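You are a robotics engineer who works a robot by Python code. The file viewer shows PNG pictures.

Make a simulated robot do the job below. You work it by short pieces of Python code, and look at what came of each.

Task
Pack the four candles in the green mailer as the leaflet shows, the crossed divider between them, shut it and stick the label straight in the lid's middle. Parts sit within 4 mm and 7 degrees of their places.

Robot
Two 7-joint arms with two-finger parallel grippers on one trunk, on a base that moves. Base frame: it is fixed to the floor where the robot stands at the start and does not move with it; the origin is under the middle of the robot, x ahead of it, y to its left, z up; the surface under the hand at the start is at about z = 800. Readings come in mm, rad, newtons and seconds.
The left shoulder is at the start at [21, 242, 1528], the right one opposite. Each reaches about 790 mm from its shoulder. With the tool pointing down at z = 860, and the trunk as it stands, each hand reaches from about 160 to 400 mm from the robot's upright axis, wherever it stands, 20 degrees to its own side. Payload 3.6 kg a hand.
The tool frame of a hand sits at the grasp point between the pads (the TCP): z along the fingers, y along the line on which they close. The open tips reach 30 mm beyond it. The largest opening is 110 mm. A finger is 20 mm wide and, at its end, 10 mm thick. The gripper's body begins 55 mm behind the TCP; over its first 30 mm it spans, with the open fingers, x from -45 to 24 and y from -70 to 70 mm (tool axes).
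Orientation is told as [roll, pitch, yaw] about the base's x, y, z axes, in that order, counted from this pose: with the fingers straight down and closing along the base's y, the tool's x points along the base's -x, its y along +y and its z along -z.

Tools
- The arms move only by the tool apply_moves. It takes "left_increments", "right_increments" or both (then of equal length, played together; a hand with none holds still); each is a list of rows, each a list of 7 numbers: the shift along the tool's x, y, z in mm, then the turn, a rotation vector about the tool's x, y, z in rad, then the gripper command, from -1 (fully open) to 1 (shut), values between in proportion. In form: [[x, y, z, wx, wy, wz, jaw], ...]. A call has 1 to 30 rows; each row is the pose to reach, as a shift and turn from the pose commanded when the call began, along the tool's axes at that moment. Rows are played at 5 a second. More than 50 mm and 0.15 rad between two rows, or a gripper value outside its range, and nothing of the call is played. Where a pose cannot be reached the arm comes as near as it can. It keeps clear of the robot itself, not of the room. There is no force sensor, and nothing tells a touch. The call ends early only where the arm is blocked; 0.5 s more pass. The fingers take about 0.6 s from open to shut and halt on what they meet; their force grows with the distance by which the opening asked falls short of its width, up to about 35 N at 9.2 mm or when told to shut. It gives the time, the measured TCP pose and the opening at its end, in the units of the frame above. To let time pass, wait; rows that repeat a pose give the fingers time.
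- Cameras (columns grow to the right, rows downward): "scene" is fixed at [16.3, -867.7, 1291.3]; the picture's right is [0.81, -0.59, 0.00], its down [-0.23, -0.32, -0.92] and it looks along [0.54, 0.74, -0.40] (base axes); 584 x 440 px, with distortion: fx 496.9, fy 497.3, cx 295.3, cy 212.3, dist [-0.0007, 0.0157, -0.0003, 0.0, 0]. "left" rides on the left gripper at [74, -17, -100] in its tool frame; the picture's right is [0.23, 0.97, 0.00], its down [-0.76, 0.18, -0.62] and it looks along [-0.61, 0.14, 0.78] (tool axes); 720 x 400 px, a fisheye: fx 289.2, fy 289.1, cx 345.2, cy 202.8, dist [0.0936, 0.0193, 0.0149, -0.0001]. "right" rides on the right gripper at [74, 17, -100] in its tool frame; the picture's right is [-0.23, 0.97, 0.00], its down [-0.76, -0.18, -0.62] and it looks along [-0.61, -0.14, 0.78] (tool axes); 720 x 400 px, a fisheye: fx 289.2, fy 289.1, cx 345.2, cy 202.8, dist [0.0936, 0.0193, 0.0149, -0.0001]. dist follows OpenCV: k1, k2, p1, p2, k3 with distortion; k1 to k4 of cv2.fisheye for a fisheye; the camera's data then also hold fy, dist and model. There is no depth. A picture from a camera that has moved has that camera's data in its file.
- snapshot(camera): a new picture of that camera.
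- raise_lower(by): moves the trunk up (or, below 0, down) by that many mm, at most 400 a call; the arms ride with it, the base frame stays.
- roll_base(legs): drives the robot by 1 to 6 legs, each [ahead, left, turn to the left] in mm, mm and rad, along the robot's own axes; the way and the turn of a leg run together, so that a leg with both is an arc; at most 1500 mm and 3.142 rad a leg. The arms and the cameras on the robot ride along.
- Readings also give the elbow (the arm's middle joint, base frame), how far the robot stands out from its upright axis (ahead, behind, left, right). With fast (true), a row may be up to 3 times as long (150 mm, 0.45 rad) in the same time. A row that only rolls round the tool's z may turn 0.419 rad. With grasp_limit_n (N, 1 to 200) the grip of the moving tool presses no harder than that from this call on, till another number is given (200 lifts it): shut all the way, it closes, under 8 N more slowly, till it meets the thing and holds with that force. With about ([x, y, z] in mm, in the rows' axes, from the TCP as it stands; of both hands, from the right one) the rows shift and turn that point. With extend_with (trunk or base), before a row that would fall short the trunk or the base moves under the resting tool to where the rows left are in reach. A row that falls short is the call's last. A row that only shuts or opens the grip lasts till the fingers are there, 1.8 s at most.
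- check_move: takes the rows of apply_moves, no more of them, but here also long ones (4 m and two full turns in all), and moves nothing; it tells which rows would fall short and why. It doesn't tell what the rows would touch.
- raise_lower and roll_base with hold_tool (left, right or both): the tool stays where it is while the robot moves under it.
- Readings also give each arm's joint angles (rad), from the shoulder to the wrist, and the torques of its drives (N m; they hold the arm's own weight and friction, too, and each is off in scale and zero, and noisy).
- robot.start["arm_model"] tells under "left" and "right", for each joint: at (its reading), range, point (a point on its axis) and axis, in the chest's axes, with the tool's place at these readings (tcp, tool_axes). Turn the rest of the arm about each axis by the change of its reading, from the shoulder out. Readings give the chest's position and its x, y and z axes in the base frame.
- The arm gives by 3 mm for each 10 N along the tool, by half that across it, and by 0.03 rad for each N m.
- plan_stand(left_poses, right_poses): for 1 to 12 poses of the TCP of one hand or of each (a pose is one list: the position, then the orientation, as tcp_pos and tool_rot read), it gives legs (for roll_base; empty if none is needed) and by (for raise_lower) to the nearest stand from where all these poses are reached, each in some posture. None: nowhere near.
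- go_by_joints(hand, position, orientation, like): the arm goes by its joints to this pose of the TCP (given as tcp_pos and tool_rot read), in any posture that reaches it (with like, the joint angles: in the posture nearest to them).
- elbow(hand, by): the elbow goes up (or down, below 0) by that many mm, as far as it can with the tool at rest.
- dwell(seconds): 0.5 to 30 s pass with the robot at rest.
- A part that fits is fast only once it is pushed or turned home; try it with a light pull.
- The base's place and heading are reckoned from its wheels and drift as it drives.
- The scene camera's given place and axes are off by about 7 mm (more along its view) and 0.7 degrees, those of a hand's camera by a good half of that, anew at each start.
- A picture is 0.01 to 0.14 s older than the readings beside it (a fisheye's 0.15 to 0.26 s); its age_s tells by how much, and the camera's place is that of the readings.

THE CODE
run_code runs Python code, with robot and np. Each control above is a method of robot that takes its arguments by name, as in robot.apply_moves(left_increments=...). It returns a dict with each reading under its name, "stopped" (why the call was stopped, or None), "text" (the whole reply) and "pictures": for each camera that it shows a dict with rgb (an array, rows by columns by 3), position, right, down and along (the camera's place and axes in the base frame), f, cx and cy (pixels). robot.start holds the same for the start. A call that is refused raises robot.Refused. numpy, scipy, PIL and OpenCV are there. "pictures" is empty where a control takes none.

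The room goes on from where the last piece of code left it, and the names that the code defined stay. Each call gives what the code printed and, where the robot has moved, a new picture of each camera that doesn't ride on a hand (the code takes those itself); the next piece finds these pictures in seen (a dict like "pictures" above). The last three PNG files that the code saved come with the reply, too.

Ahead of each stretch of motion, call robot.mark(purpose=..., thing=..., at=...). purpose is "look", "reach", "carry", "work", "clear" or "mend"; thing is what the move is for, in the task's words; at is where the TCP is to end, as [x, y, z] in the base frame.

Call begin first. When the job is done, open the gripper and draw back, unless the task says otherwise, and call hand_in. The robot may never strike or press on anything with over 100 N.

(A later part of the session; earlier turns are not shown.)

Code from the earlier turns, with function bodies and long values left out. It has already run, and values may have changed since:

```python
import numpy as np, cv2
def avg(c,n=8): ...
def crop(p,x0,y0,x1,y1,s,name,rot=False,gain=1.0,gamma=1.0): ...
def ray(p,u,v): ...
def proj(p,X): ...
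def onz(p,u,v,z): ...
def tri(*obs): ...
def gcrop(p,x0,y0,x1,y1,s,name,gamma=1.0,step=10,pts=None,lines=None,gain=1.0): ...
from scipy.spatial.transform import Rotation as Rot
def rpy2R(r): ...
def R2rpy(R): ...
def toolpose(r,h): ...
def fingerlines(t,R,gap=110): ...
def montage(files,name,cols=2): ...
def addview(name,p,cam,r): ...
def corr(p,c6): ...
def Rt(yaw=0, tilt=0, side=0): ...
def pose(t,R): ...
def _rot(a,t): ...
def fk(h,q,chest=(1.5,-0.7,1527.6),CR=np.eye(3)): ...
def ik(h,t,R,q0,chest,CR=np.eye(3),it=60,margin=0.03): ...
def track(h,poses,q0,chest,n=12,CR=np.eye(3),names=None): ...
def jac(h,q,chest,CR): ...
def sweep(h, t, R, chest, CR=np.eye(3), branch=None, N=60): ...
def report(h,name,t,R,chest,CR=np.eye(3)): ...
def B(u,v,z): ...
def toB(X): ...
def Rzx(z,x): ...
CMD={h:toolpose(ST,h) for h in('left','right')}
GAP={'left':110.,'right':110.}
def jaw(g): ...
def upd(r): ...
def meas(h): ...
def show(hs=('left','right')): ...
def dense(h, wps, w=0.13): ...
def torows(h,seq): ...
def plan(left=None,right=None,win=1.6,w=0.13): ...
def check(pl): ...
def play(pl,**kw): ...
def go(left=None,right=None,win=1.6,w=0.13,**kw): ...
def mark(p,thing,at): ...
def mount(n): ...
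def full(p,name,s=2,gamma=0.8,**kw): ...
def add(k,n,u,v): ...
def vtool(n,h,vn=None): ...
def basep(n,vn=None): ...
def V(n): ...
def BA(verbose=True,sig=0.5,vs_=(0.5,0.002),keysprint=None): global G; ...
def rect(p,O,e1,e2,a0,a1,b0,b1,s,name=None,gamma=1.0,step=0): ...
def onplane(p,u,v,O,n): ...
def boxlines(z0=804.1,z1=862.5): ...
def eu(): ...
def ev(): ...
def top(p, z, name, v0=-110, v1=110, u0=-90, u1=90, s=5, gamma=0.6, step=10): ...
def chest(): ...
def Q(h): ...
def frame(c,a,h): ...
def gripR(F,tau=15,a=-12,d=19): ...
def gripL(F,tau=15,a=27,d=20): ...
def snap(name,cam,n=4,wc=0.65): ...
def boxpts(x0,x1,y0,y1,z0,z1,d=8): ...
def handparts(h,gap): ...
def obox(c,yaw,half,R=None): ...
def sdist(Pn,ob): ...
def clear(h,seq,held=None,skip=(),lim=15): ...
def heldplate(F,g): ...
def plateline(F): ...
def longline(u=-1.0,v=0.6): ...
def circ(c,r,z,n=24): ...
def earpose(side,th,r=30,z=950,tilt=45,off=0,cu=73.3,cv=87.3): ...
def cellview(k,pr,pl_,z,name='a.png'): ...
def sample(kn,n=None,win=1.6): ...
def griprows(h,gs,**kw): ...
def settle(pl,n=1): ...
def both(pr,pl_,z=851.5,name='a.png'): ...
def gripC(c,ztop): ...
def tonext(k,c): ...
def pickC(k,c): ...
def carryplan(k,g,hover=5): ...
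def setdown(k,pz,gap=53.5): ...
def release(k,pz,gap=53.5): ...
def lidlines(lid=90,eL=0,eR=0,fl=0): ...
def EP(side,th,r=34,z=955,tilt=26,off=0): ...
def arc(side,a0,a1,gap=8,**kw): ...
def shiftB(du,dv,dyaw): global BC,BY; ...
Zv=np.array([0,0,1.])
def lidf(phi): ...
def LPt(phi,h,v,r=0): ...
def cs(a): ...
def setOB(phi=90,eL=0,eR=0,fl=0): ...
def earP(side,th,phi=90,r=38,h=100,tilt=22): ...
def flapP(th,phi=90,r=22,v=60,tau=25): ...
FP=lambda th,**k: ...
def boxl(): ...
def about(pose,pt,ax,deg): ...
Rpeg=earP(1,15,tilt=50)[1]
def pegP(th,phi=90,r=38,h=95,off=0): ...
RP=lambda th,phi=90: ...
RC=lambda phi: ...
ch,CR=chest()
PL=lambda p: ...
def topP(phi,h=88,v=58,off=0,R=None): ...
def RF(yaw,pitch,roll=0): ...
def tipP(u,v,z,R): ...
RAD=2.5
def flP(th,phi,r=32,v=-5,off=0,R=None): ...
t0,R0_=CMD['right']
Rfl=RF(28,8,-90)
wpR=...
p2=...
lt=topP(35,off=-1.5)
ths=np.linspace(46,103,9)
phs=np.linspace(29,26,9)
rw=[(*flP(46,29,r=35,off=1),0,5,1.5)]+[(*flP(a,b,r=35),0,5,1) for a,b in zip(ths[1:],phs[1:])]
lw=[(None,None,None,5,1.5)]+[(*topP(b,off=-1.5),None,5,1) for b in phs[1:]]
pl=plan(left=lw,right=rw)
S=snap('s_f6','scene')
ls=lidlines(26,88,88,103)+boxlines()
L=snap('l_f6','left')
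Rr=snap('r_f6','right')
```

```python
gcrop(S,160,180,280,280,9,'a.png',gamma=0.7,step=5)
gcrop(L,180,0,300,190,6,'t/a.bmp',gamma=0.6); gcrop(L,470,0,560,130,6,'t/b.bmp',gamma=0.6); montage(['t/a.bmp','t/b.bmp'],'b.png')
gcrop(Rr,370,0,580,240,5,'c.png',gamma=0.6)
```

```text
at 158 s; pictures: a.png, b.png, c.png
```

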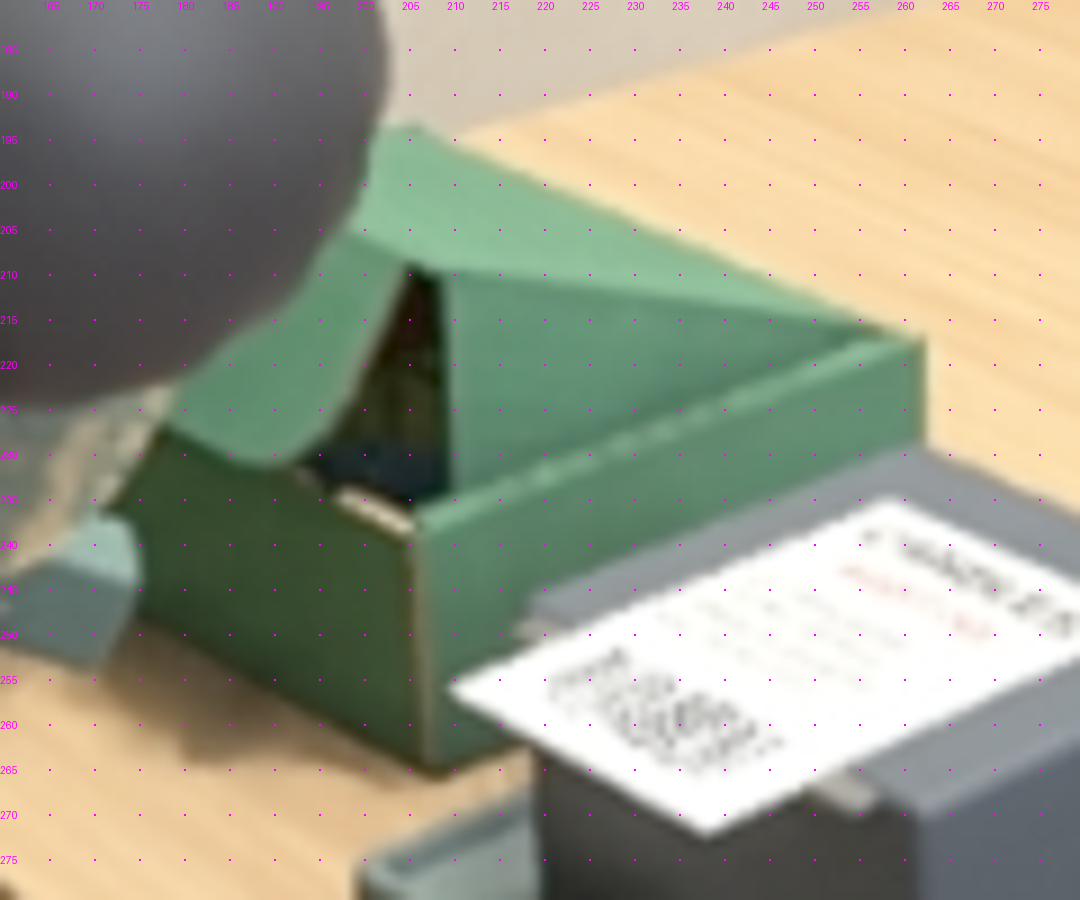

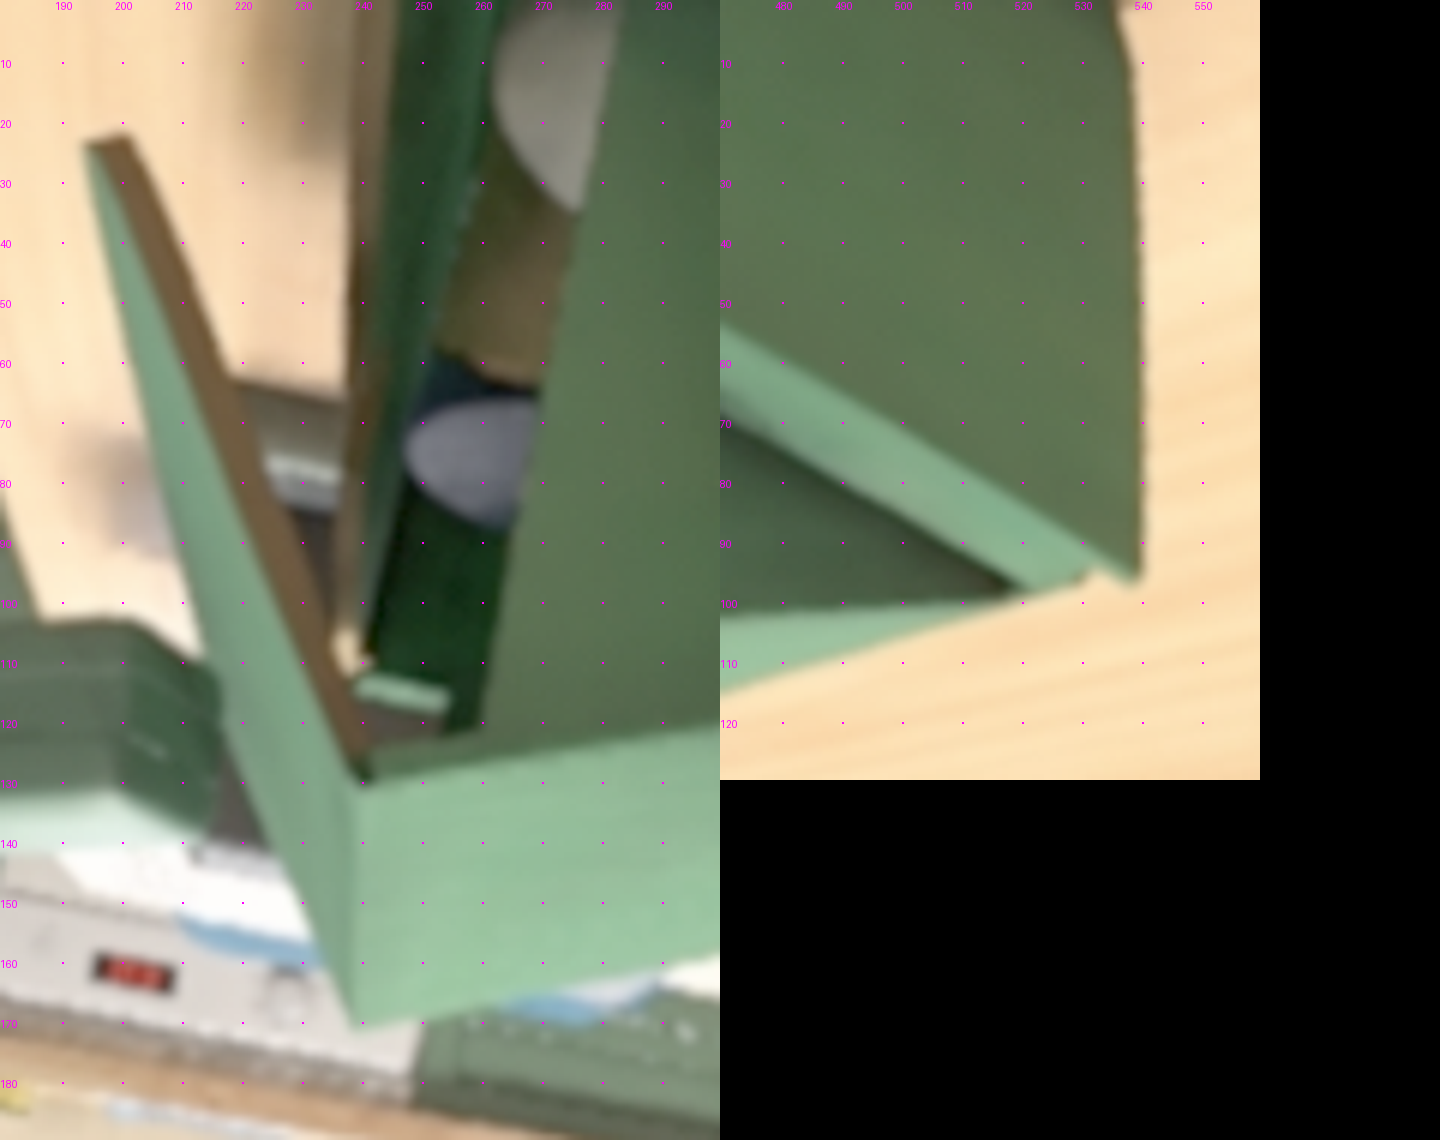

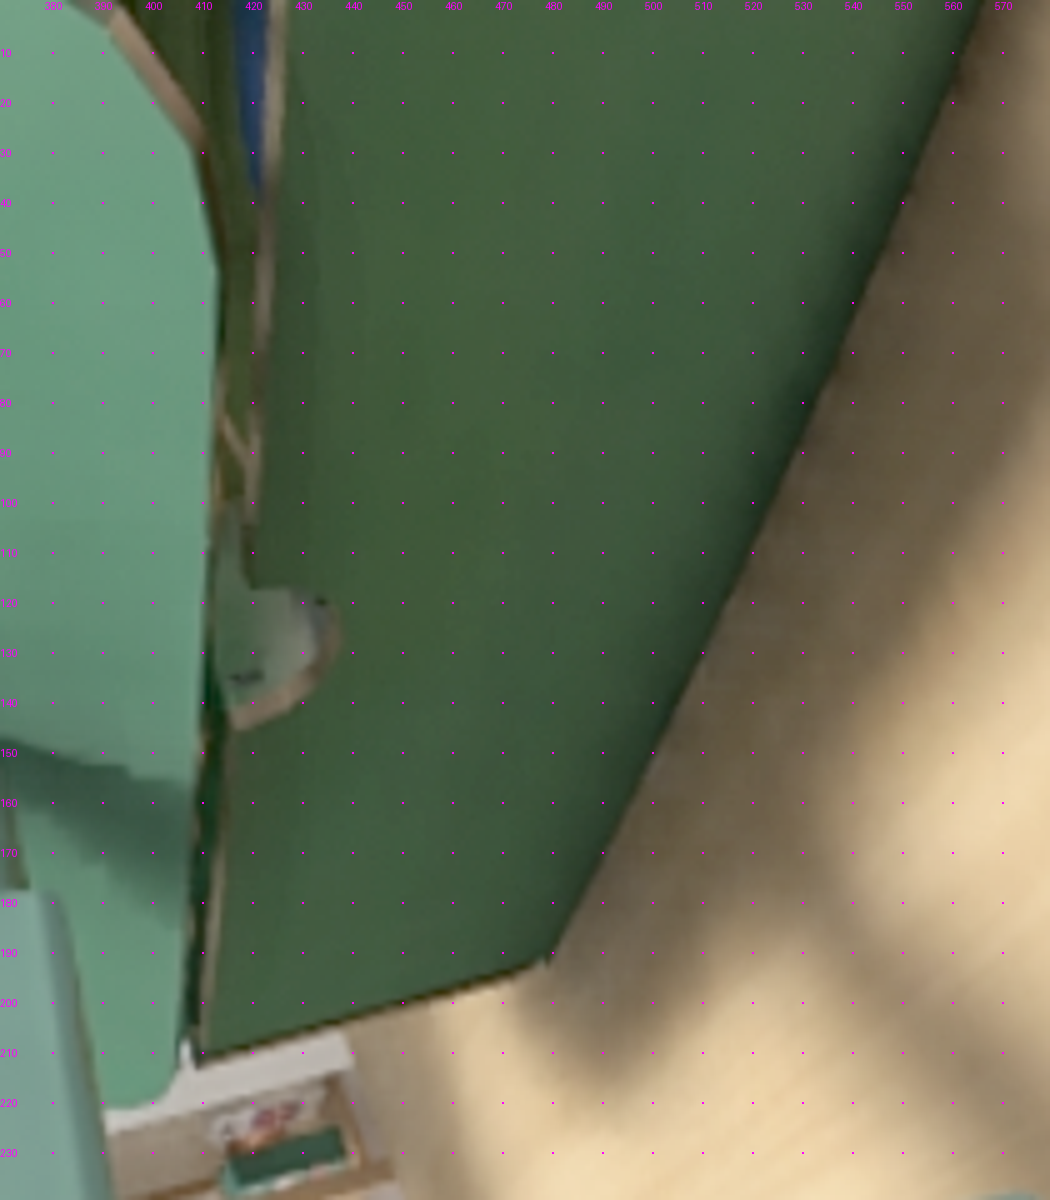

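```python
from scipy.optimize import least_squares
def boxpt(par,kind,*a):
    du,dv,dy,phi,fl=par
    c,s=cs(dy); U=c*eu()+s*ev(); Vv=-s*eu()+c*ev(); O=B(du,dv,0)
    if kind=='b': return O+a[0]*U+a[1]*Vv+a[2]*Zv
    cp,sp=cs(phi); d=-cp*U+sp*Zv; n=-sp*U-cp*Zv; H=O+73.3*U+862.5*Zv
    if kind=='l': return H+a[0]*d+a[1]*Vv+a[2]*n
    cf,sf=cs(fl); return H+142*d+a[0]*(cf*d+sf*n)+a[1]*Vv
def fitbox(obs,x0=(15,0,0,22,75),prior=None):
    def res(p):
        r=[]
        for cam,uv,k in obs:
            X_=boxpt(p,*k); o,d=ray(cam,*uv); r+=list(np.cross(X_-o,d))
        return np.array(r+list((p-np.array(x0))*0.01))
    s=least_squares(res,np.array(x0,float)); print('fit',s.x.round(1),'res',np.linalg.norm(s.fun[:-5].reshape(-1,3),axis=1).round(1)); return s.x
obs=[(S,(206,238.8),('b',-74.5,-99,862.5)),(S,(262,217.2),('b',74.5,-99,862.5)),(S,(207.8,266.2),('b',-74.5,-99,801)),
 (L,(539,97),('b',74.5,99,862.5)),(Rr,(408,212.5),('b',-74.5,99,862.5)),(Rr,(479,192.5),('b',-74.5,99,801)),(Rr,(419.8,117),('b',-74.5,-12,862.5)),(Rr,(416.5,145.5),('b',-74.5,12,862.5)),
 (L,(240,129.5),('l',142,87.5,-1)),(L,(239,171),('l',142,-87.5,-1.6)),(S,(205,208.8),('l',142,-87.5,-1)),(L,(197.5,22.5),('f',54,68))]
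par=fitbox(obs)
```

```text
fit [14.2  3.4  2.9 22.3 77.6] res [1.4 0.3 1.8 0.7 1.  1.1 0.7 1.4 1.9 0.9 4.  0.8]
at 158 s; pictures: none, as the robot has not moved
```

```python
shiftB(14.2,3.4,2.9)
ls=lidlines(22.3,88,88,77.6)+boxlines()
gcrop(S,160,180,280,280,7,'t/a.bmp',gamma=0.7,lines=ls); gcrop(L,180,0,560,200,2,'t/b.bmp',gamma=0.6,lines=ls); montage(['t/a.bmp','t/b.bmp'],'a.png')
print('right now',toB(CMD['right'][0]),'model',toB(flP(77.6,22.3,r=35,v=-5)[0]))
def Rstr(tau,yaw,lam):
    ct,st=cs(tau); cy,sy=cs(yaw); f=cy*eu()+sy*ev(); l=-sy*eu()+cy*ev()
    y=ct*f-st*Zv; cl,sl=cs(lam); z=cl*(-st*f-ct*Zv)-sl*l
    return np.array([np.cross(y,z),y,z]).T
def tipc(g,s): return np.array([[sx*(10-RAD),s*(g/2+k),30-RAD] for sx in(1,-1) for k in(RAD*0.4,10-RAD)])
def strP(phi,R,g,back=0.5,v=-2,off=0):
    H,d,n=lidf(phi); Wr=tipc(g,1)@R.T; Wf=tipc(g,-1)@R.T
    cr=Wr[np.argmin(Wr@eu())]; cf=Wf[np.argmax(Wf@n)]
    A=np.array([eu(),ev(),n]); b=np.array([B(74.5+back+RAD*0.6,0,0)@eu()-cr@eu(),B(0,v,0)@ev()-cr@ev(),H@n-1.6-off-RAD-cf@n])
    t=np.linalg.solve(A,b); return t,R,toB(t+cr),toB(t+cf),(t+cf-H)@d
ch,CR=chest()
for tau,yaw,lam,g in((30,0,45,68),(30,12,45,68),(30,16,50,68),(30,20,45,70),(32,20,40,70)):
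    R=Rstr(tau,yaw,lam); t,_,a,b,h=strP(24,R,g)
    print(tau,yaw,lam,'rear',a,'front',b,'h',round(h),'rot from now',np.degrees(np.linalg.norm(Rot.from_matrix(R@Rpeg.T).as_rotvec())).round())
    setOB(24,88,88,80); clear('left',[(t,R,g)],lim=25); t2=strP(0,R,g)[0]; setOB(0,88,88,90); clear('left',[(t2,R,g)],lim=25,skip=('candles','short','long','earL0','earL1','earL2'))
    track('left',[(t,R),(t2,R)],Q('left'),ch,CR=CR)
```

```text
box [450.41  39.96] 9.950000000000001
right now [-107.62   -8.64  902.82] model [-108.27   -9.32  901.2 ]
30 0 45 rear [ 76.5   -2.   857.55] front [ 15.88  -2.   892.55] h 65 rot from now 34.0
left 1 rows; near: {('f1', 'back'): (-1.0, 0), ('f1', 'short'): (13.5, 0), ('f1', 'candles'): (17.0, 0), ('f1', 'lid'): (4.2, 0), ('f2', 'lid'): (-1.1, 0)}
left 1 rows; near: {('f1', 'table'): (23.0, 0), ('f1', 'back'): (-1.0, 0), ('f1', 'lid'): (16.5, 0), ('f2', 'lid'): (-1.1, 0), ('body', 'back'): (20.3, 0), ('body', 'lid'): (20.3, 0)}
0 [505.99  62.04 896.49] q [ 1.05  0.12 -1.46  0.37  2.73 -1.51 -0.87] err 0.1 elbow [ 303.  249. 1160.]
1 [505.99  62.04 870.53] q [ 1.02  0.12 -1.54  0.38  2.79 -1.46 -0.92] err 16.8 elbow [ 297.  251. 1150.]
30 12 45 rear [ 76.5   -2.   856.96] front [ 17.2  -14.6  891.96] h 63 rot from now 30.0
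left 1 rows; near: {('f1', 'back'): (-1.0, 0), ('f1', 'short'): (13.4, 0), ('f1', 'candles'): (16.8, 0), ('f1', 'lid'): (3.0, 0), ('f2', 'lid'): (-1.1, 0)}
left 1 rows; near: {('f1', 'table'): (23.0, 0), ('f1', 'back'): (-1.0, 0), ('f1', 'lid'): (10.5, 0), ('f2', 'lid'): (-1.1, 0), ('body', 'back'): (13.2, 0), ('body', 'wallL'): (22.8, 0), ('body', 'lid'): (12.9, 0), ('cam', 'wallL'): (22.3, 0)}
0 [504.18  57.62 895.9 ] q [ 1.    0.33 -1.47  0.82  2.56 -1.09 -0.73] err 0.0 elbow [ 287.  316. 1151.]
1 [504.18  57.62 870.53] q [ 0.96  0.25 -1.44  0.65  2.59 -1.15 -0.82] err 0.1 elbow [ 285.  290. 1140.]
30 16 50 rear [ 76.5   -2.   856.51] front [ 18.23 -18.71 891.51] h 62 rot from now 30.0
left 1 rows; near: {('f1', 'back'): (-0.8, 0), ('f1', 'short'): (13.5, 0), ('f1', 'candles'): (16.8, 0), ('f1', 'lid'): (2.1, 0), ('f2', 'lid'): (-1.1, 0), ('body', 'back'): (24.8, 0), ('body', 'lid'): (24.5, 0), ('cam', 'earL0'): (20.7, 0), ('cam', 'lid'): (21.3, 0)}
left 1 rows; near: {('f1', 'table'): (23.0, 0), ('f1', 'back'): (-0.8, 0), ('f1', 'lid'): (6.3, 0), ('f2', 'lid'): (-1.1, 0), ('body', 'back'): (4.0, 0), ('body', 'wallL'): (12.2, 0), ('body', 'lid'): (3.3, 0), ('cam', 'wallL'): (15.3, 0), ('cam', 'lid'): (23.8, 0)}
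0 [502.27  57.68 894.29] q [ 0.93  0.4  -1.4   0.94  2.52 -0.93 -0.76] err 0.0 elbow [ 270.  337. 1139.]
1 [502.27  57.68 869.38] q [ 0.89  0.33 -1.37  0.8   2.55 -0.98 -0.85] err 0.1 elbow [ 268.  315. 1127.]
30 20 45 rear [ 76.5   -2.   855.65] front [ 17.91 -23.33 891.65] h 62 rot from now 31.0
left 1 rows; near: {('f1', 'back'): (-0.9, 0), ('f1', 'short'): (13.3, 0), ('f1', 'candles'): (16.5, 0), ('f1', 'lid'): (2.0, 0), ('f2', 'lid'): (-1.1, 0), ('cam', 'earL0'): (19.2, 0), ('cam', 'lid'): (19.8, 0)}
left 1 rows; near: {('f1', 'table'): (22.0, 0), ('f1', 'back'): (-0.9, 0), ('f1', 'lid'): (5.7, 0), ('f2', 'lid'): (-1.1, 0), ('body', 'back'): (6.7, 0), ('body', 'wallL'): (16.1, 0), ('body', 'lid'): (7.1, 0), ('cam', 'wallL'): (17.2, 0)}
0 [502.75  54.08 895.08] q [ 0.97  0.41 -1.47  0.99  2.43 -0.87 -0.63] err 0.0 elbow [ 276.  338. 1148.]
1 [502.75  54.08 870.03] q [ 0.93  0.34 -1.43  0.86  2.47 -0.91 -0.72] err 0.1 elbow [ 273.  319. 1134.]
32 20 40 rear [ 76.5   -2.   852.96] front [ 19.12 -22.88 891.11] h 61 rot from now 34.0
left 1 rows; near: {('f1', 'back'): (-1.1, 0), ('f1', 'short'): (12.9, 0), ('f1', 'candles'): (15.9, 0), ('f1', 'lid'): (3.2, 0), ('f2', 'lid'): (-1.1, 0)}
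left 1 rows; near: {('f1', 'table'): (19.7, 0), ('f1', 'back'): (-1.1, 0), ('f1', 'lid'): (9.0, 0), ('f2', 'lid'): (-1.0, 0), ('body', 'back'): (11.7, 0), ('body', 'wallL'): (22.1, 0), ('body', 'lid'): (11.3, 0), ('cam', 'wallL'): (22.4, 0)}
0 [505.58  53.16 893.99] q [ 1.02  0.35 -1.51  0.89  2.48 -1.   -0.57] err 0.0 elbow [ 288.  320. 1155.]
1 [505.58  53.16 869.48] q [ 0.98  0.28 -1.48  0.74  2.51 -1.04 -0.65] err 0.1 elbow [ 285.  299. 1143.]
at 158 s; pictures: a.png
```

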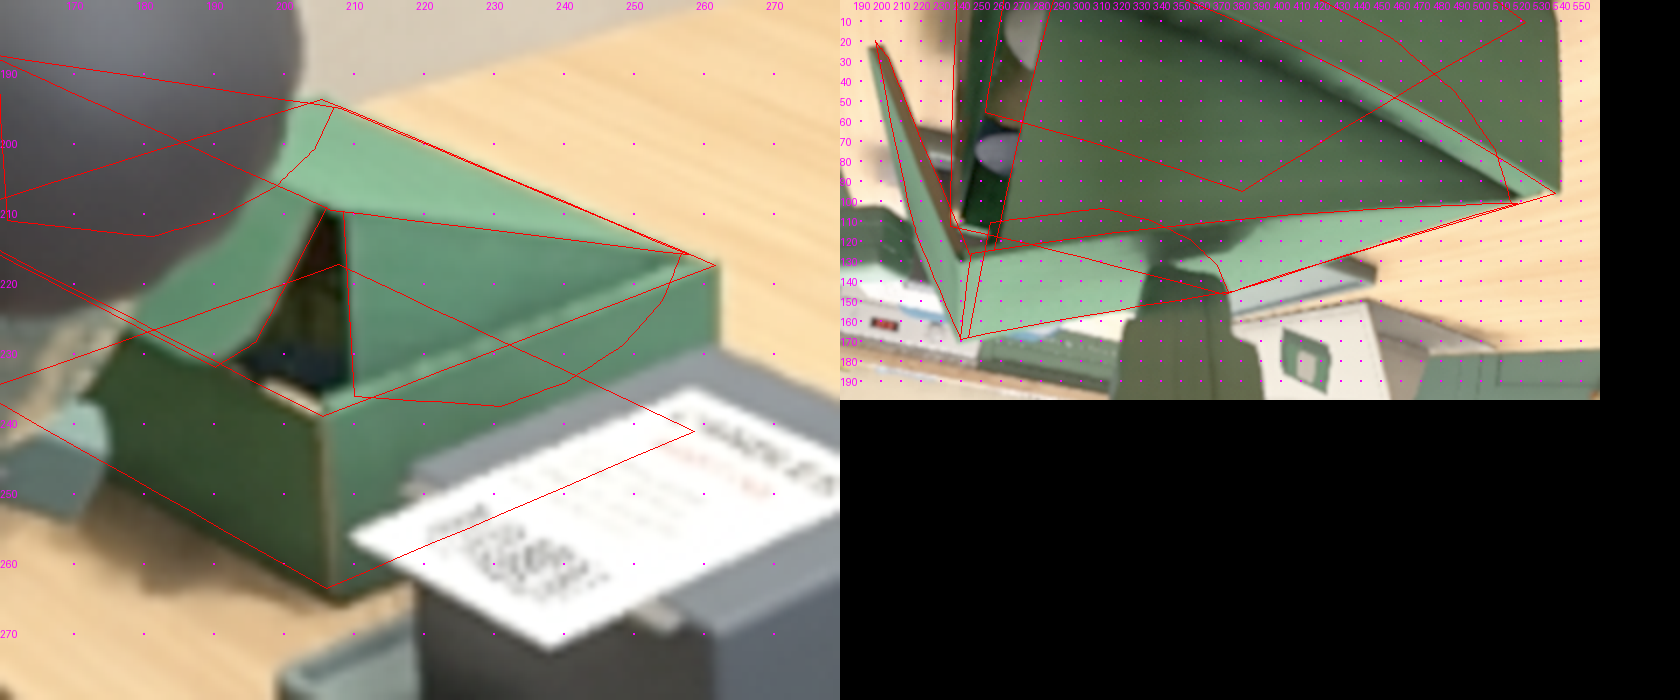

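```python
Rs_=Rstr(32,17,42); gs_=72
SP=lambda phi,back=0.5,off=0: strP(phi,Rs_,gs_,back=back,v=-3,off=off)[:2]
print(strP(24,Rs_,gs_,v=-3)[2:])
tl,Rl_=CMD['left']
lw=[(tl+14*Zv+4*eu(),None,0,10,1),(SP(24,back=8)[0]+34*Zv,Rs_,gs_,24,1),(SP(24,back=5)[0]+3*Zv,Rs_,gs_,12,1),(*SP(24,back=1),gs_,4,1)]
pl=plan(left=lw); check(pl)
for phi in(22.3,25): setOB(phi,88,88,78); clear('left',pl['left'][1:],lim=15)
for t,R,g in pl['left']: print(toB(t+R@np.array([0,g/2+5,30])),toB(t+R@np.array([0,-g/2-5,30])),g)
p2={'left':pl['left']+[(*SP(p),gs_) for p in(18,8,0)]}; check(p2)
```

```text
(array([ 76.5 ,  -3.  , 853.07]), array([ 16.49, -21.35, 892.28]), np.float64(64.01548975227108))
12 rows: every row is in reach
left 11 rows; near: {('f1', 'lid'): (4.2, 10), ('f2', 'lid'): (0.7, 10), ('f1', 'back'): (-0.6, 10), ('f1', 'short'): (13.5, 10)}
left 11 rows; near: {('f1', 'lid'): (4.1, 10), ('f2', 'lid'): (-1.6, 10), ('f1', 'back'): (-0.6, 10), ('f1', 'short'): (13.5, 10)}
[ -1.32  52.63 910.26] [-11.05  50.32 910.26] 0.0
[  1.37  51.76 916.76] [ -8.36  49.44 916.83] 0.0
[ 13.35  45.22 918.4 ] [ -4.78  40.84 919.67] 8.688437182079007
[ 32.2   33.03 913.01] [  0.68  25.17 918.89] 23.011314976199433
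[ 51.2   20.35 905.63] [  6.81   8.76 919.6 ] 37.95590452706217
[ 69.35   7.7  896.98] [ 13.79  -7.7  922.12] 52.9004940779249
[ 84.41  -3.48 887.11] [ 20.82 -22.29 924.49] 66.12581013890059
[ 90.03  -8.28 876.33] [ 23.47 -28.61 919.69] 72.0
[ 89.06  -8.45 865.44] [ 22.56 -28.78 908.89] 72.0
[ 87.38  -8.45 856.85] [ 20.87 -28.78 900.31] 72.0
[ 85.02  -8.45 853.73] [ 18.52 -28.78 897.18] 72.0
[ 83.96  -8.45 853.41] [ 17.46 -28.78 896.86] 72.0
15 rows: every row is in reach
at 158 s; pictures: scene
```

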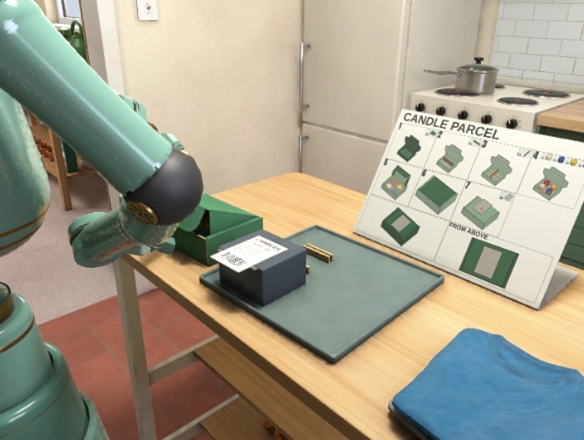

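```python
gl=[0,0,20,42,60,72]+[72]*6
pl['left']=[(t,R,g) for (t,R,_),g in zip(pl['left'],gl)]
setOB(24,88,88,78); clear('left',pl['left'][1:8],lim=15)
mark('mend','back wall and lid of the mailer',pl['left'][-1][0])
r=play(settle(pl)); show()
S=snap('s_f7','scene'); 
ls=lidlines(22.3,88,88,77.6)+boxlines()
gcrop(S,135,120,300,285,6,'a.png',gamma=0.7,lines=ls)
L=snap('l_f7','left'); Rr=snap('r_f7','right')
full(L,'b.png',s=2,gamma=0.6,lines=ls)
full(Rr,'c.png',s=2,gamma=0.6,lines=ls)
```

```text
left 7 rows; near: {('f1', 'lid'): (9.1, 0), ('f2', 'lid'): (5.3, 0), ('f1', 'back'): (11.7, 6)}
left tcp [505.8  53.2 896.3] B [ 56.85   3.47 896.3 ] rpy [-39.94 -34.89 -37.76] gap 72.4 | err [ 0.79 -0.44  2.26] [-0.12 -0.32 -0.15]
   q [ 0.98  0.34 -1.41  0.86  2.45 -1.07 -0.6 ] elbow [287.1, 317.9, 1150.6] tq [12.45  0.01  4.39  2.77  0.54 -0.27  0.12]
right tcp [345.2  10.2 904.1] B [-108.77  -11.14  904.1 ] rpy [-81.99   0.   124.96] gap 0.0 | err [-0.7  -2.66  1.28] [-0.01  0.01 -0.09]
   q [ 0.75  0.39 -2.02  1.66 -0.73 -1.34  0.86] elbow [221.3, -334.5, 1088.7] tq [ 9.35 -1.16  4.53  4.12 -0.59 -0.72 -0.06]
t 161.2 chest [19.1, 0.6, 1327.5] stopped None
at 161 s; pictures: scene, a.png, b.png, c.png
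```

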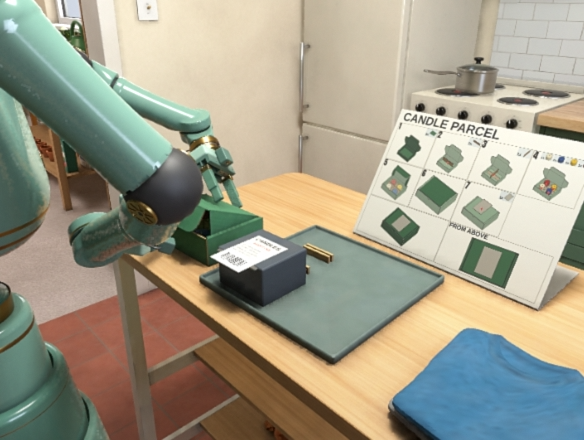

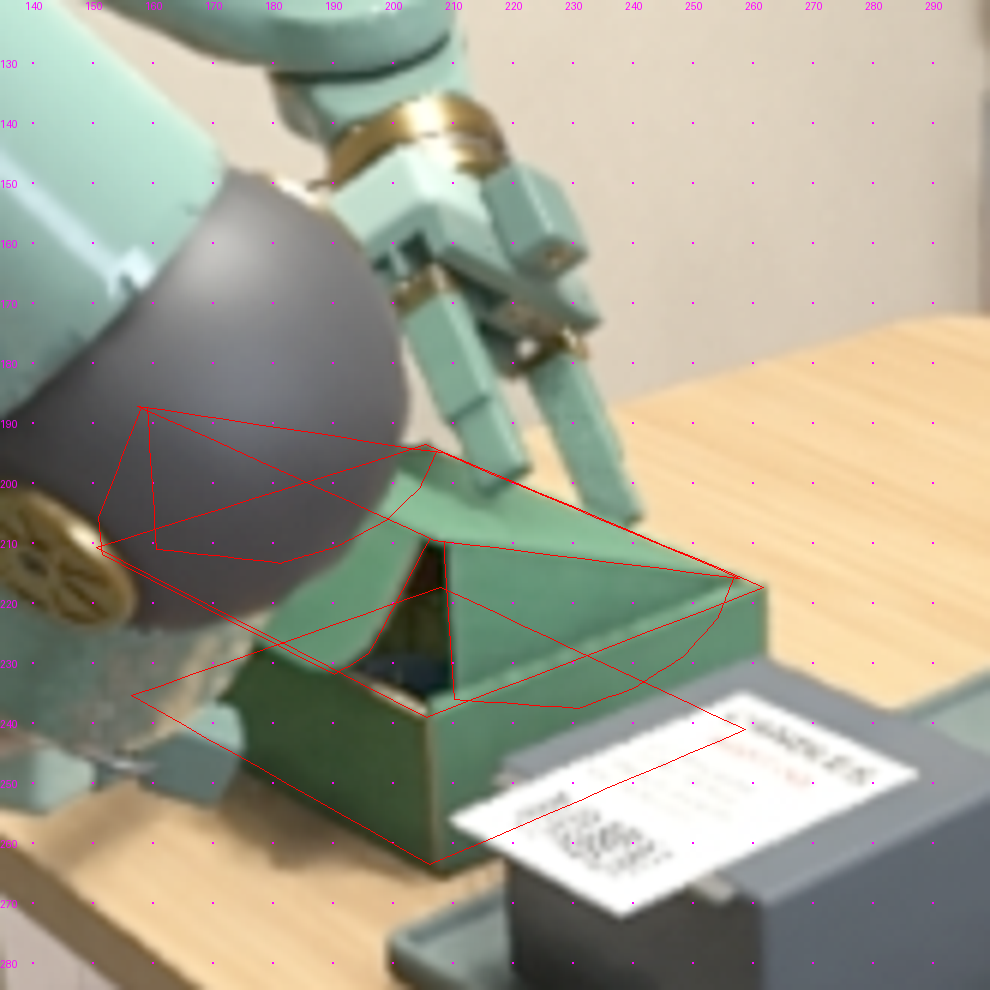

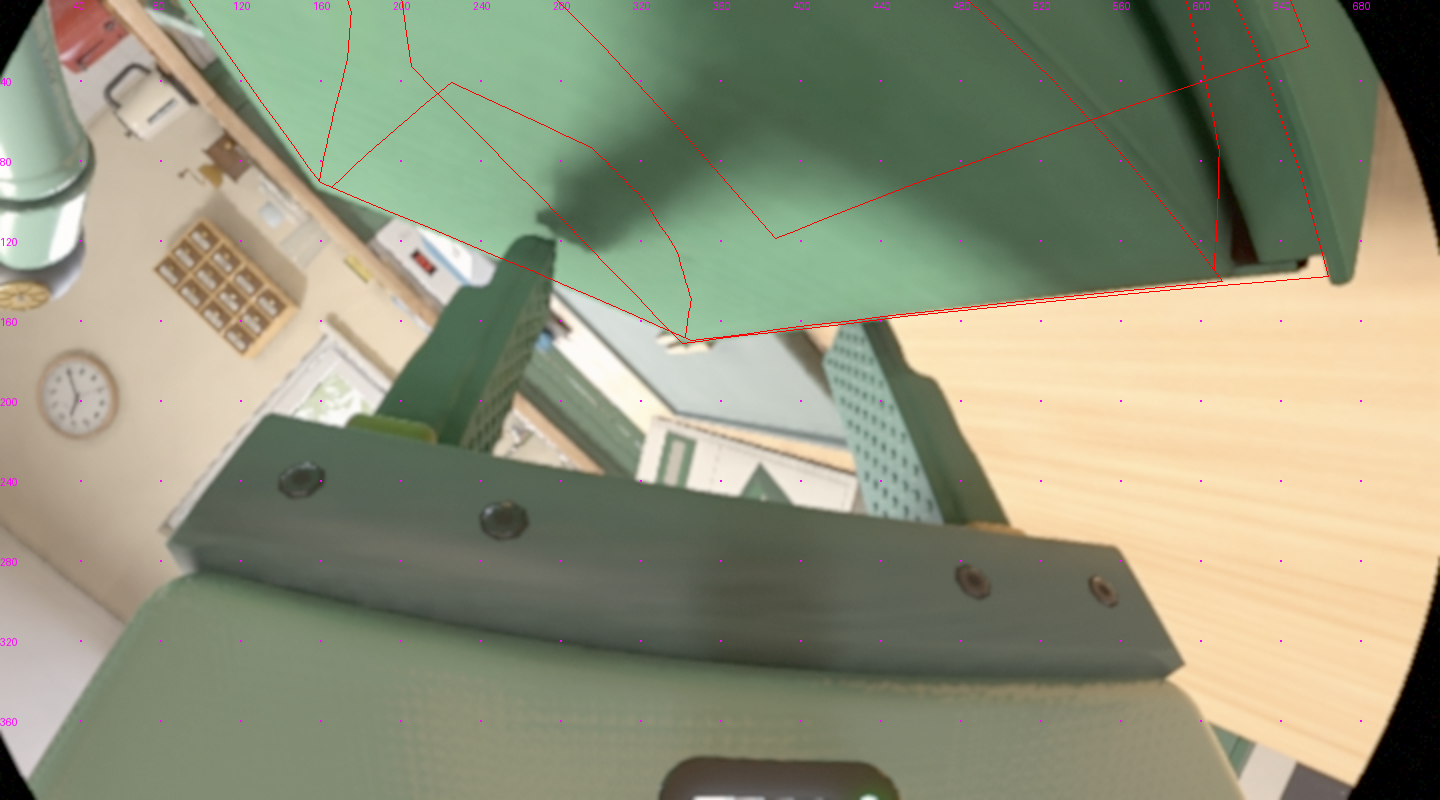

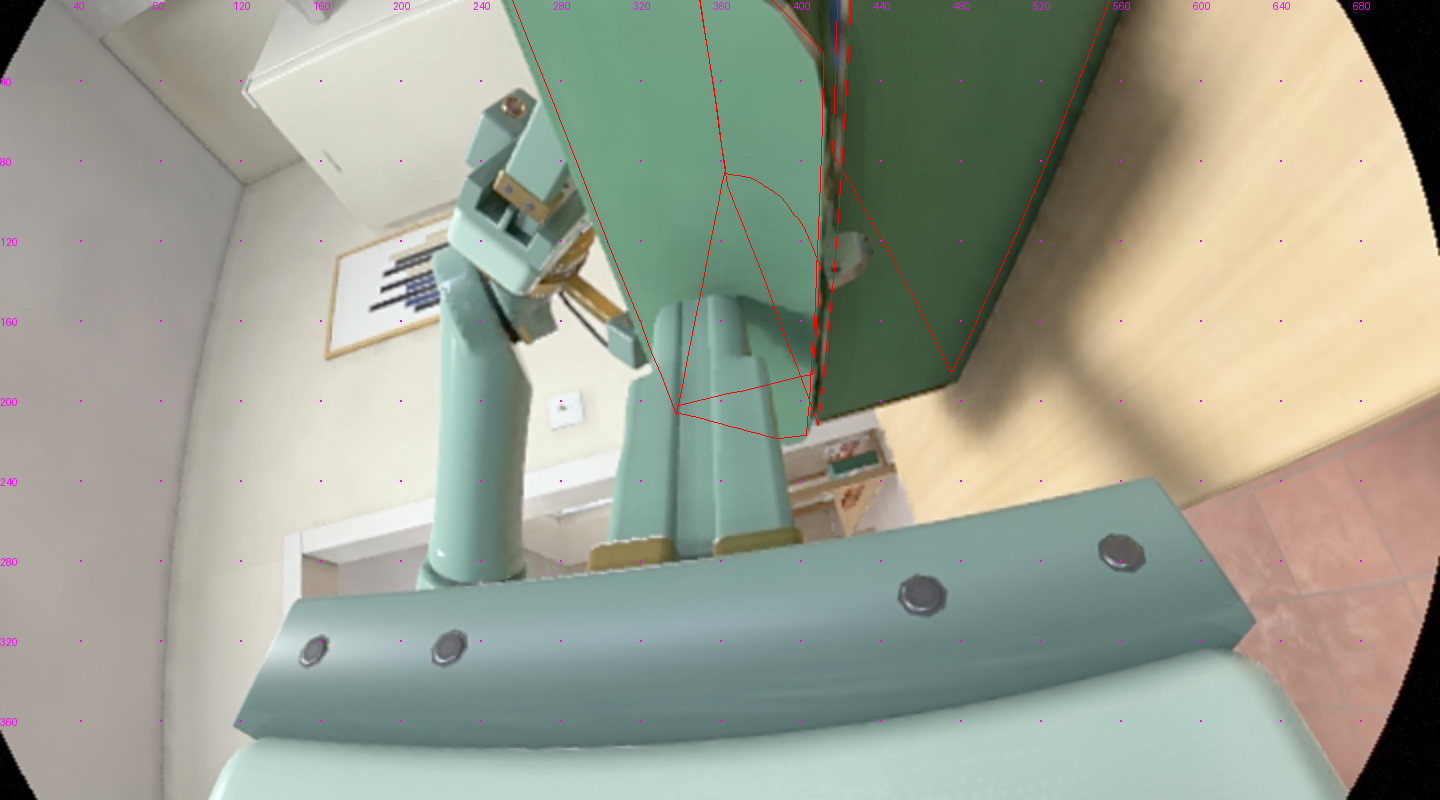

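```python
dR=CMD['right'][0]-flP(77.6,22.3,r=35)[0]
FQ=lambda th,phi: (flP(th,phi,r=35)[0]+dR,Rfl)
rw=[(*FQ(a,b),0,3.5,1) for a,b in((82,23),(88,23.7),(96,24),(104,24))]
pl=plan(right=rw,left=[(*SP(24,back=-0.5),None,3,1)])
mark('work','front flap of the mailer',rw[-1][0])
r=play(settle(pl)); show()
S=snap('s_f8','scene'); 
ls=lidlines(24,88,88,103)+boxlines()
gcrop(S,160,180,280,280,9,'a.png',gamma=0.7,lines=ls)
L=snap('l_f8','left'); Rr=snap('r_f8','right')
full(L,'b.png',s=2,gamma=0.6,lines=ls)
gcrop(Rr,230,0,590,260,4,'c.png',gamma=0.6,lines=ls)
```

```text
left tcp [505.3  53.3 896.5] B [ 56.37   3.65 896.5 ] rpy [-39.59 -34.84 -37.76] gap 72.8 | err [ 1.77 -0.08  1.79] [ 0.14 -0.44  0.05]
   q [ 0.98  0.35 -1.42  0.88  2.44 -1.05 -0.59] elbow [285.2, 318.8, 1148.0] tq [12.57 -1.07  4.87  3.96  0.87 -0.5   0.11]
right tcp [358.7  15.3 899.7] B [-94.59  -8.45 899.7 ] rpy [-81.99   0.   124.96] gap 0.0 | err [-1.81 -0.12  0.32] [-0.01  0.01 -0.09]
   q [ 0.78  0.37 -2.04  1.62 -0.72 -1.33  0.89] elbow [232.1, -326.1, 1092.5] tq [11.15  0.07  4.88  2.87 -0.45 -0.84 -0.04]
t 162.9 chest [19.4, 0.6, 1326.7] stopped None
at 163 s; pictures: scene, a.png, b.png, c.png
```

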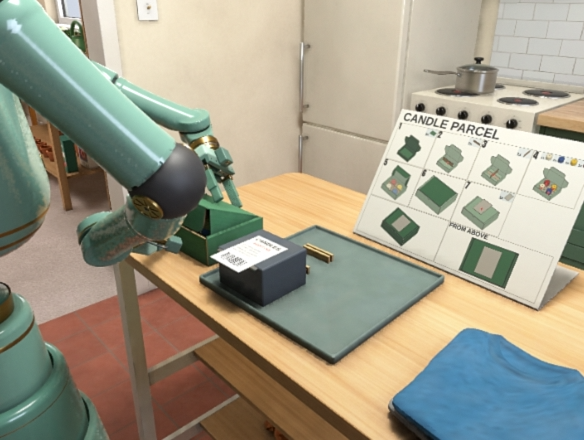

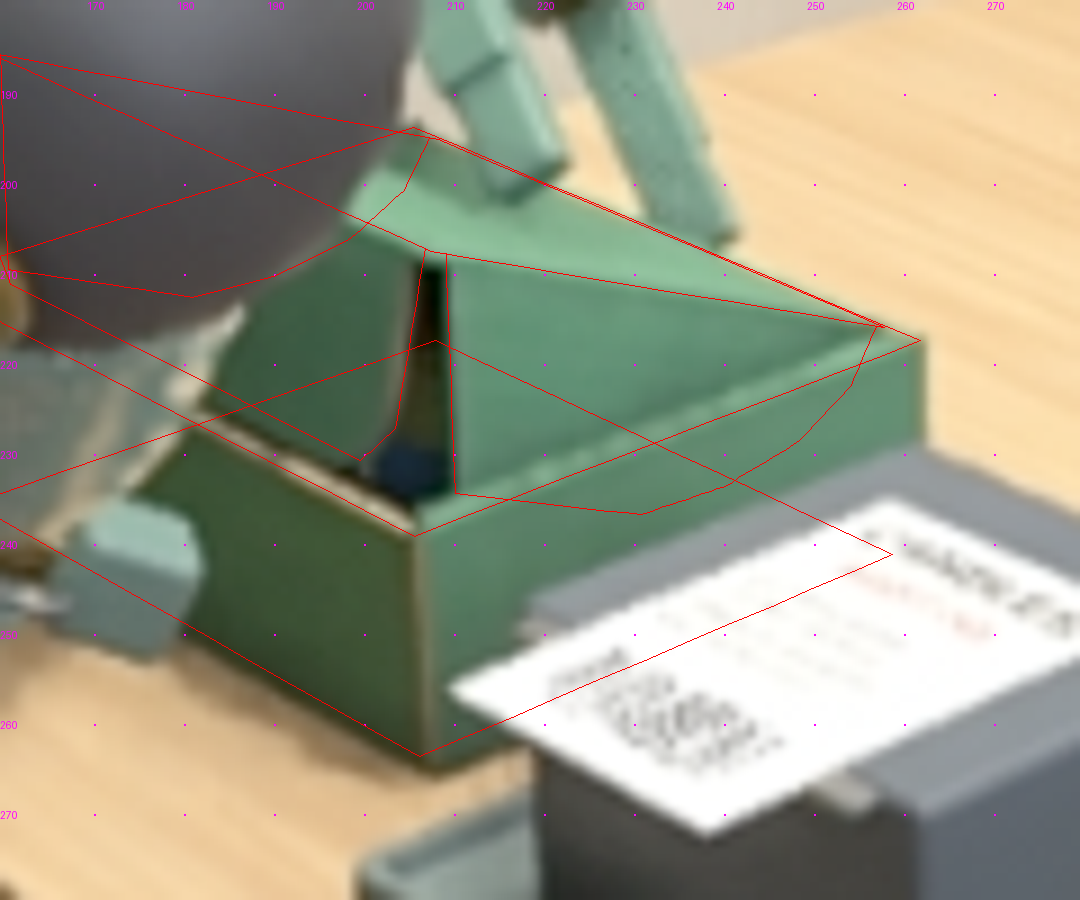

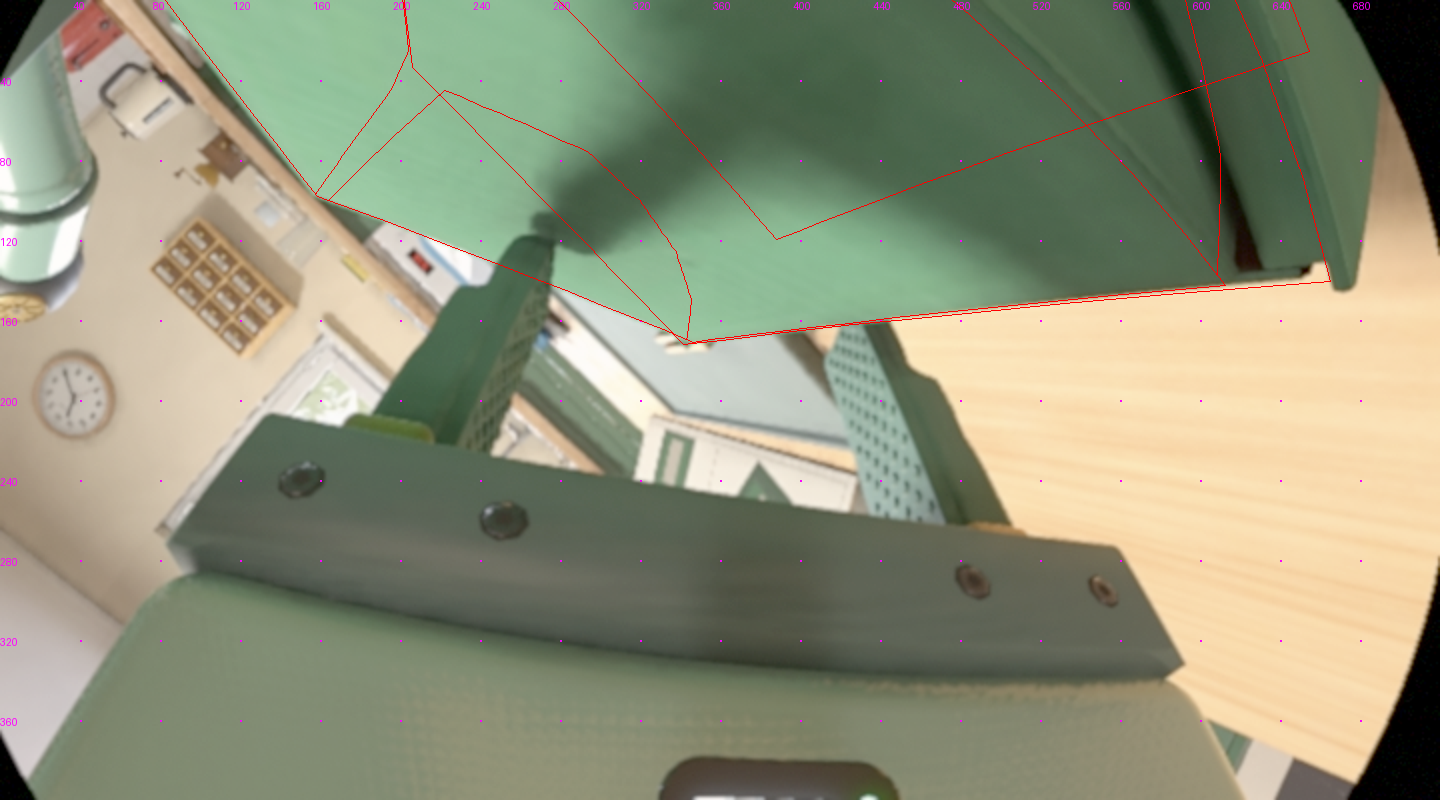

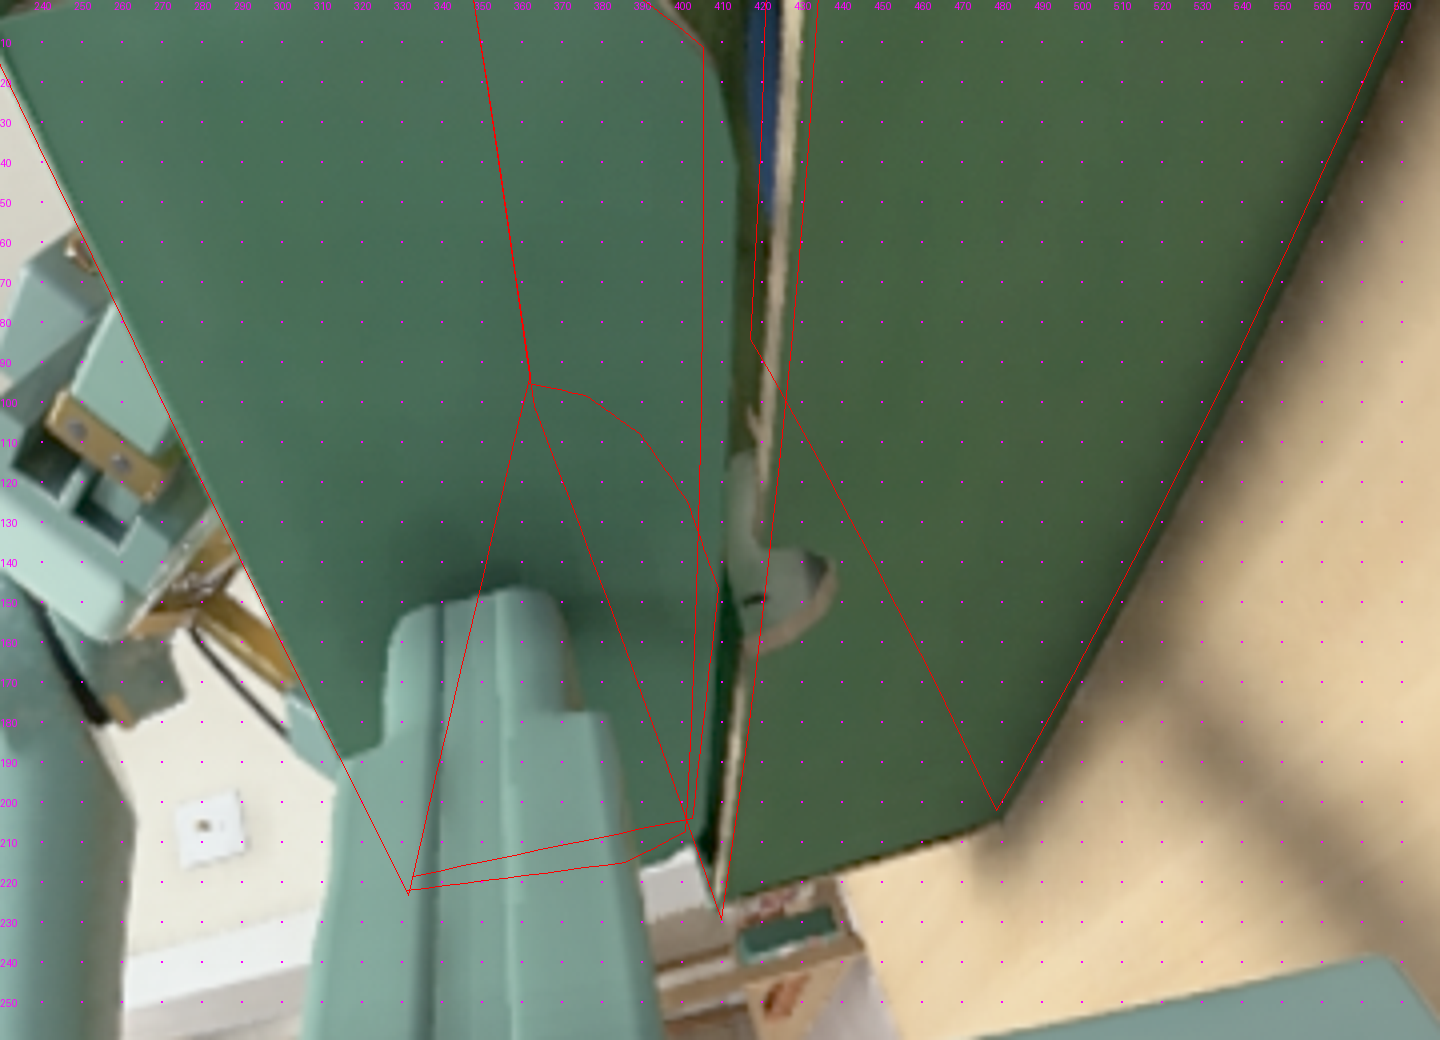

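```python
gcrop(S,175,200,220,250,18,'a.png',gamma=0.55,step=5)
def edge_tri(pa,a,pb,b):
    # line along v seen in two cameras: solve u,z
    A=[];y=[]
    for p,uv in((pa,a),(pb,b)):
        o,d=ray(p,*uv); nn=np.cross(d,ev()); nn/=np.linalg.norm(nn); A.append([nn@eu(),nn[2]]); y.append(nn@(o-B(0,0,0)))
    return np.linalg.solve(A,y).round(1)
print('flap tip',edge_tri(S,(190,227.3),Rr,(413,70)),'wall outer top',edge_tri(S,(190,231.2),Rr,(427.3,70)),'wall inner top',edge_tri(S,(190,228.6),Rr,(422.8,70)))
```

```text
flap tip [-67.3 865.5] wall outer top [-76.5 864.2] wall inner top [-65.  860.6]
at 163 s; pictures: a.png
```

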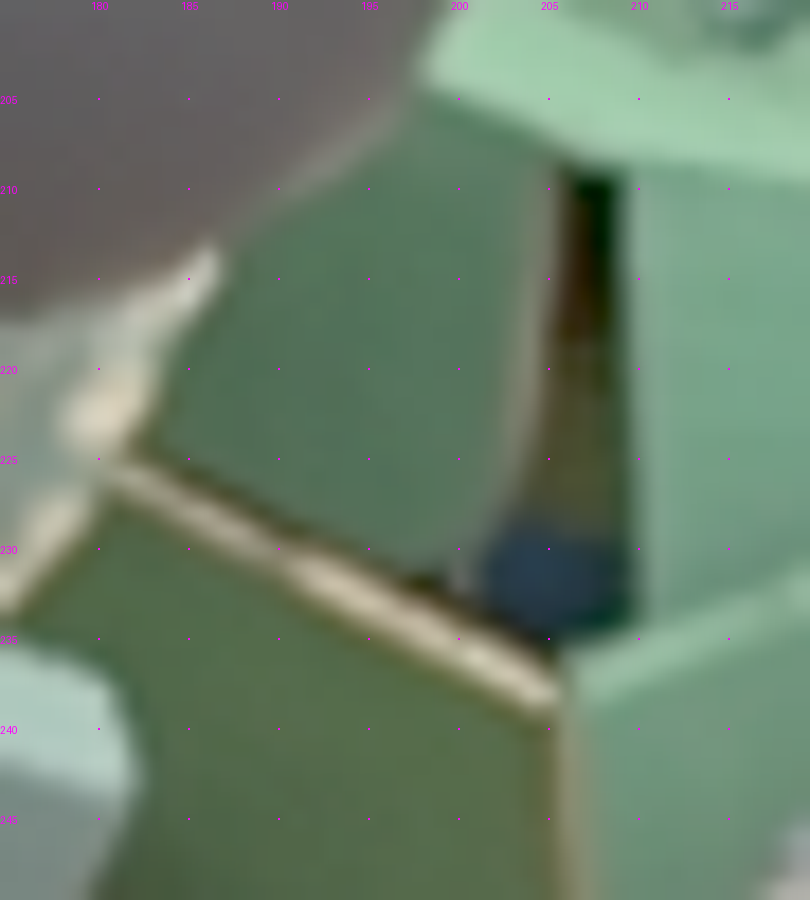

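```python
rw=[(*FQ(108,23.4),0,3,1.5),(*FQ(107.5,21.5),0,3,1.5),(*FQ(105,18.8),0,4,2)]
lw=[(*SP(23.4,back=-0.5,off=-1),None,3,1.5),(*SP(21.5,back=-0.5,off=-2),None,3,1.5),(*SP(18.8,back=-0.5,off=-2),None,4,2)]
pl=plan(right=rw,left=lw)
setOB(18.8,88,88,103); clear('right',pl['right'][-1:],lim=15)
mark('work','lid and front flap of the mailer',rw[-1][0])
r=play(settle(pl)); show()
S=snap('s_f9','scene'); 
ls=lidlines(18.8,88,88,102)+boxlines()
gcrop(S,160,180,280,280,9,'a.png',gamma=0.7,lines=ls)
L=snap('l_f9','left'); Rr=snap('r_f9','right')
full(L,'b.png',s=2,gamma=0.6,lines=ls)
gcrop(Rr,230,0,590,260,4,'c.png',gamma=0.6,lines=ls)
```

```text
right 1 rows; near: {('f1', 'front'): (9.5, 0), ('f1', 'flap'): (-1.6, 0), ('f2', 'flap'): (-1.4, 0), ('f2', 'lid'): (13.9, 0)}
left tcp [505.   55.3 889.8] B [ 56.42   5.67 889.8 ] rpy [-39.53 -35.18 -37.82] gap 72.7 | err [1.47 1.92 3.42] [-0.03 -0.74  0.03]
   q [ 0.97  0.33 -1.41  0.85  2.44 -1.06 -0.62] elbow [283.7, 316.7, 1143.7] tq [ 9.72 -1.02  2.72  3.22  0.26 -0.84  0.2 ]
right tcp [357.2  13.8 888.9] B [-96.32  -9.66 888.9 ] rpy [-82.05   0.29 125.13] gap 0.0 | err [-1.45 -1.29  2.35] [-0.21 -0.2   0.08]
   q [ 0.76  0.35 -2.04  1.56 -0.75 -1.32  0.93] elbow [227.7, -327.0, 1087.5] tq [10.11 -0.96  4.81  2.8  -0.25 -0.76 -0.04]
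t 164.7 chest [18.9, 0.4, 1326.7] stopped None
at 165 s; pictures: scene, a.png, b.png, c.png
```

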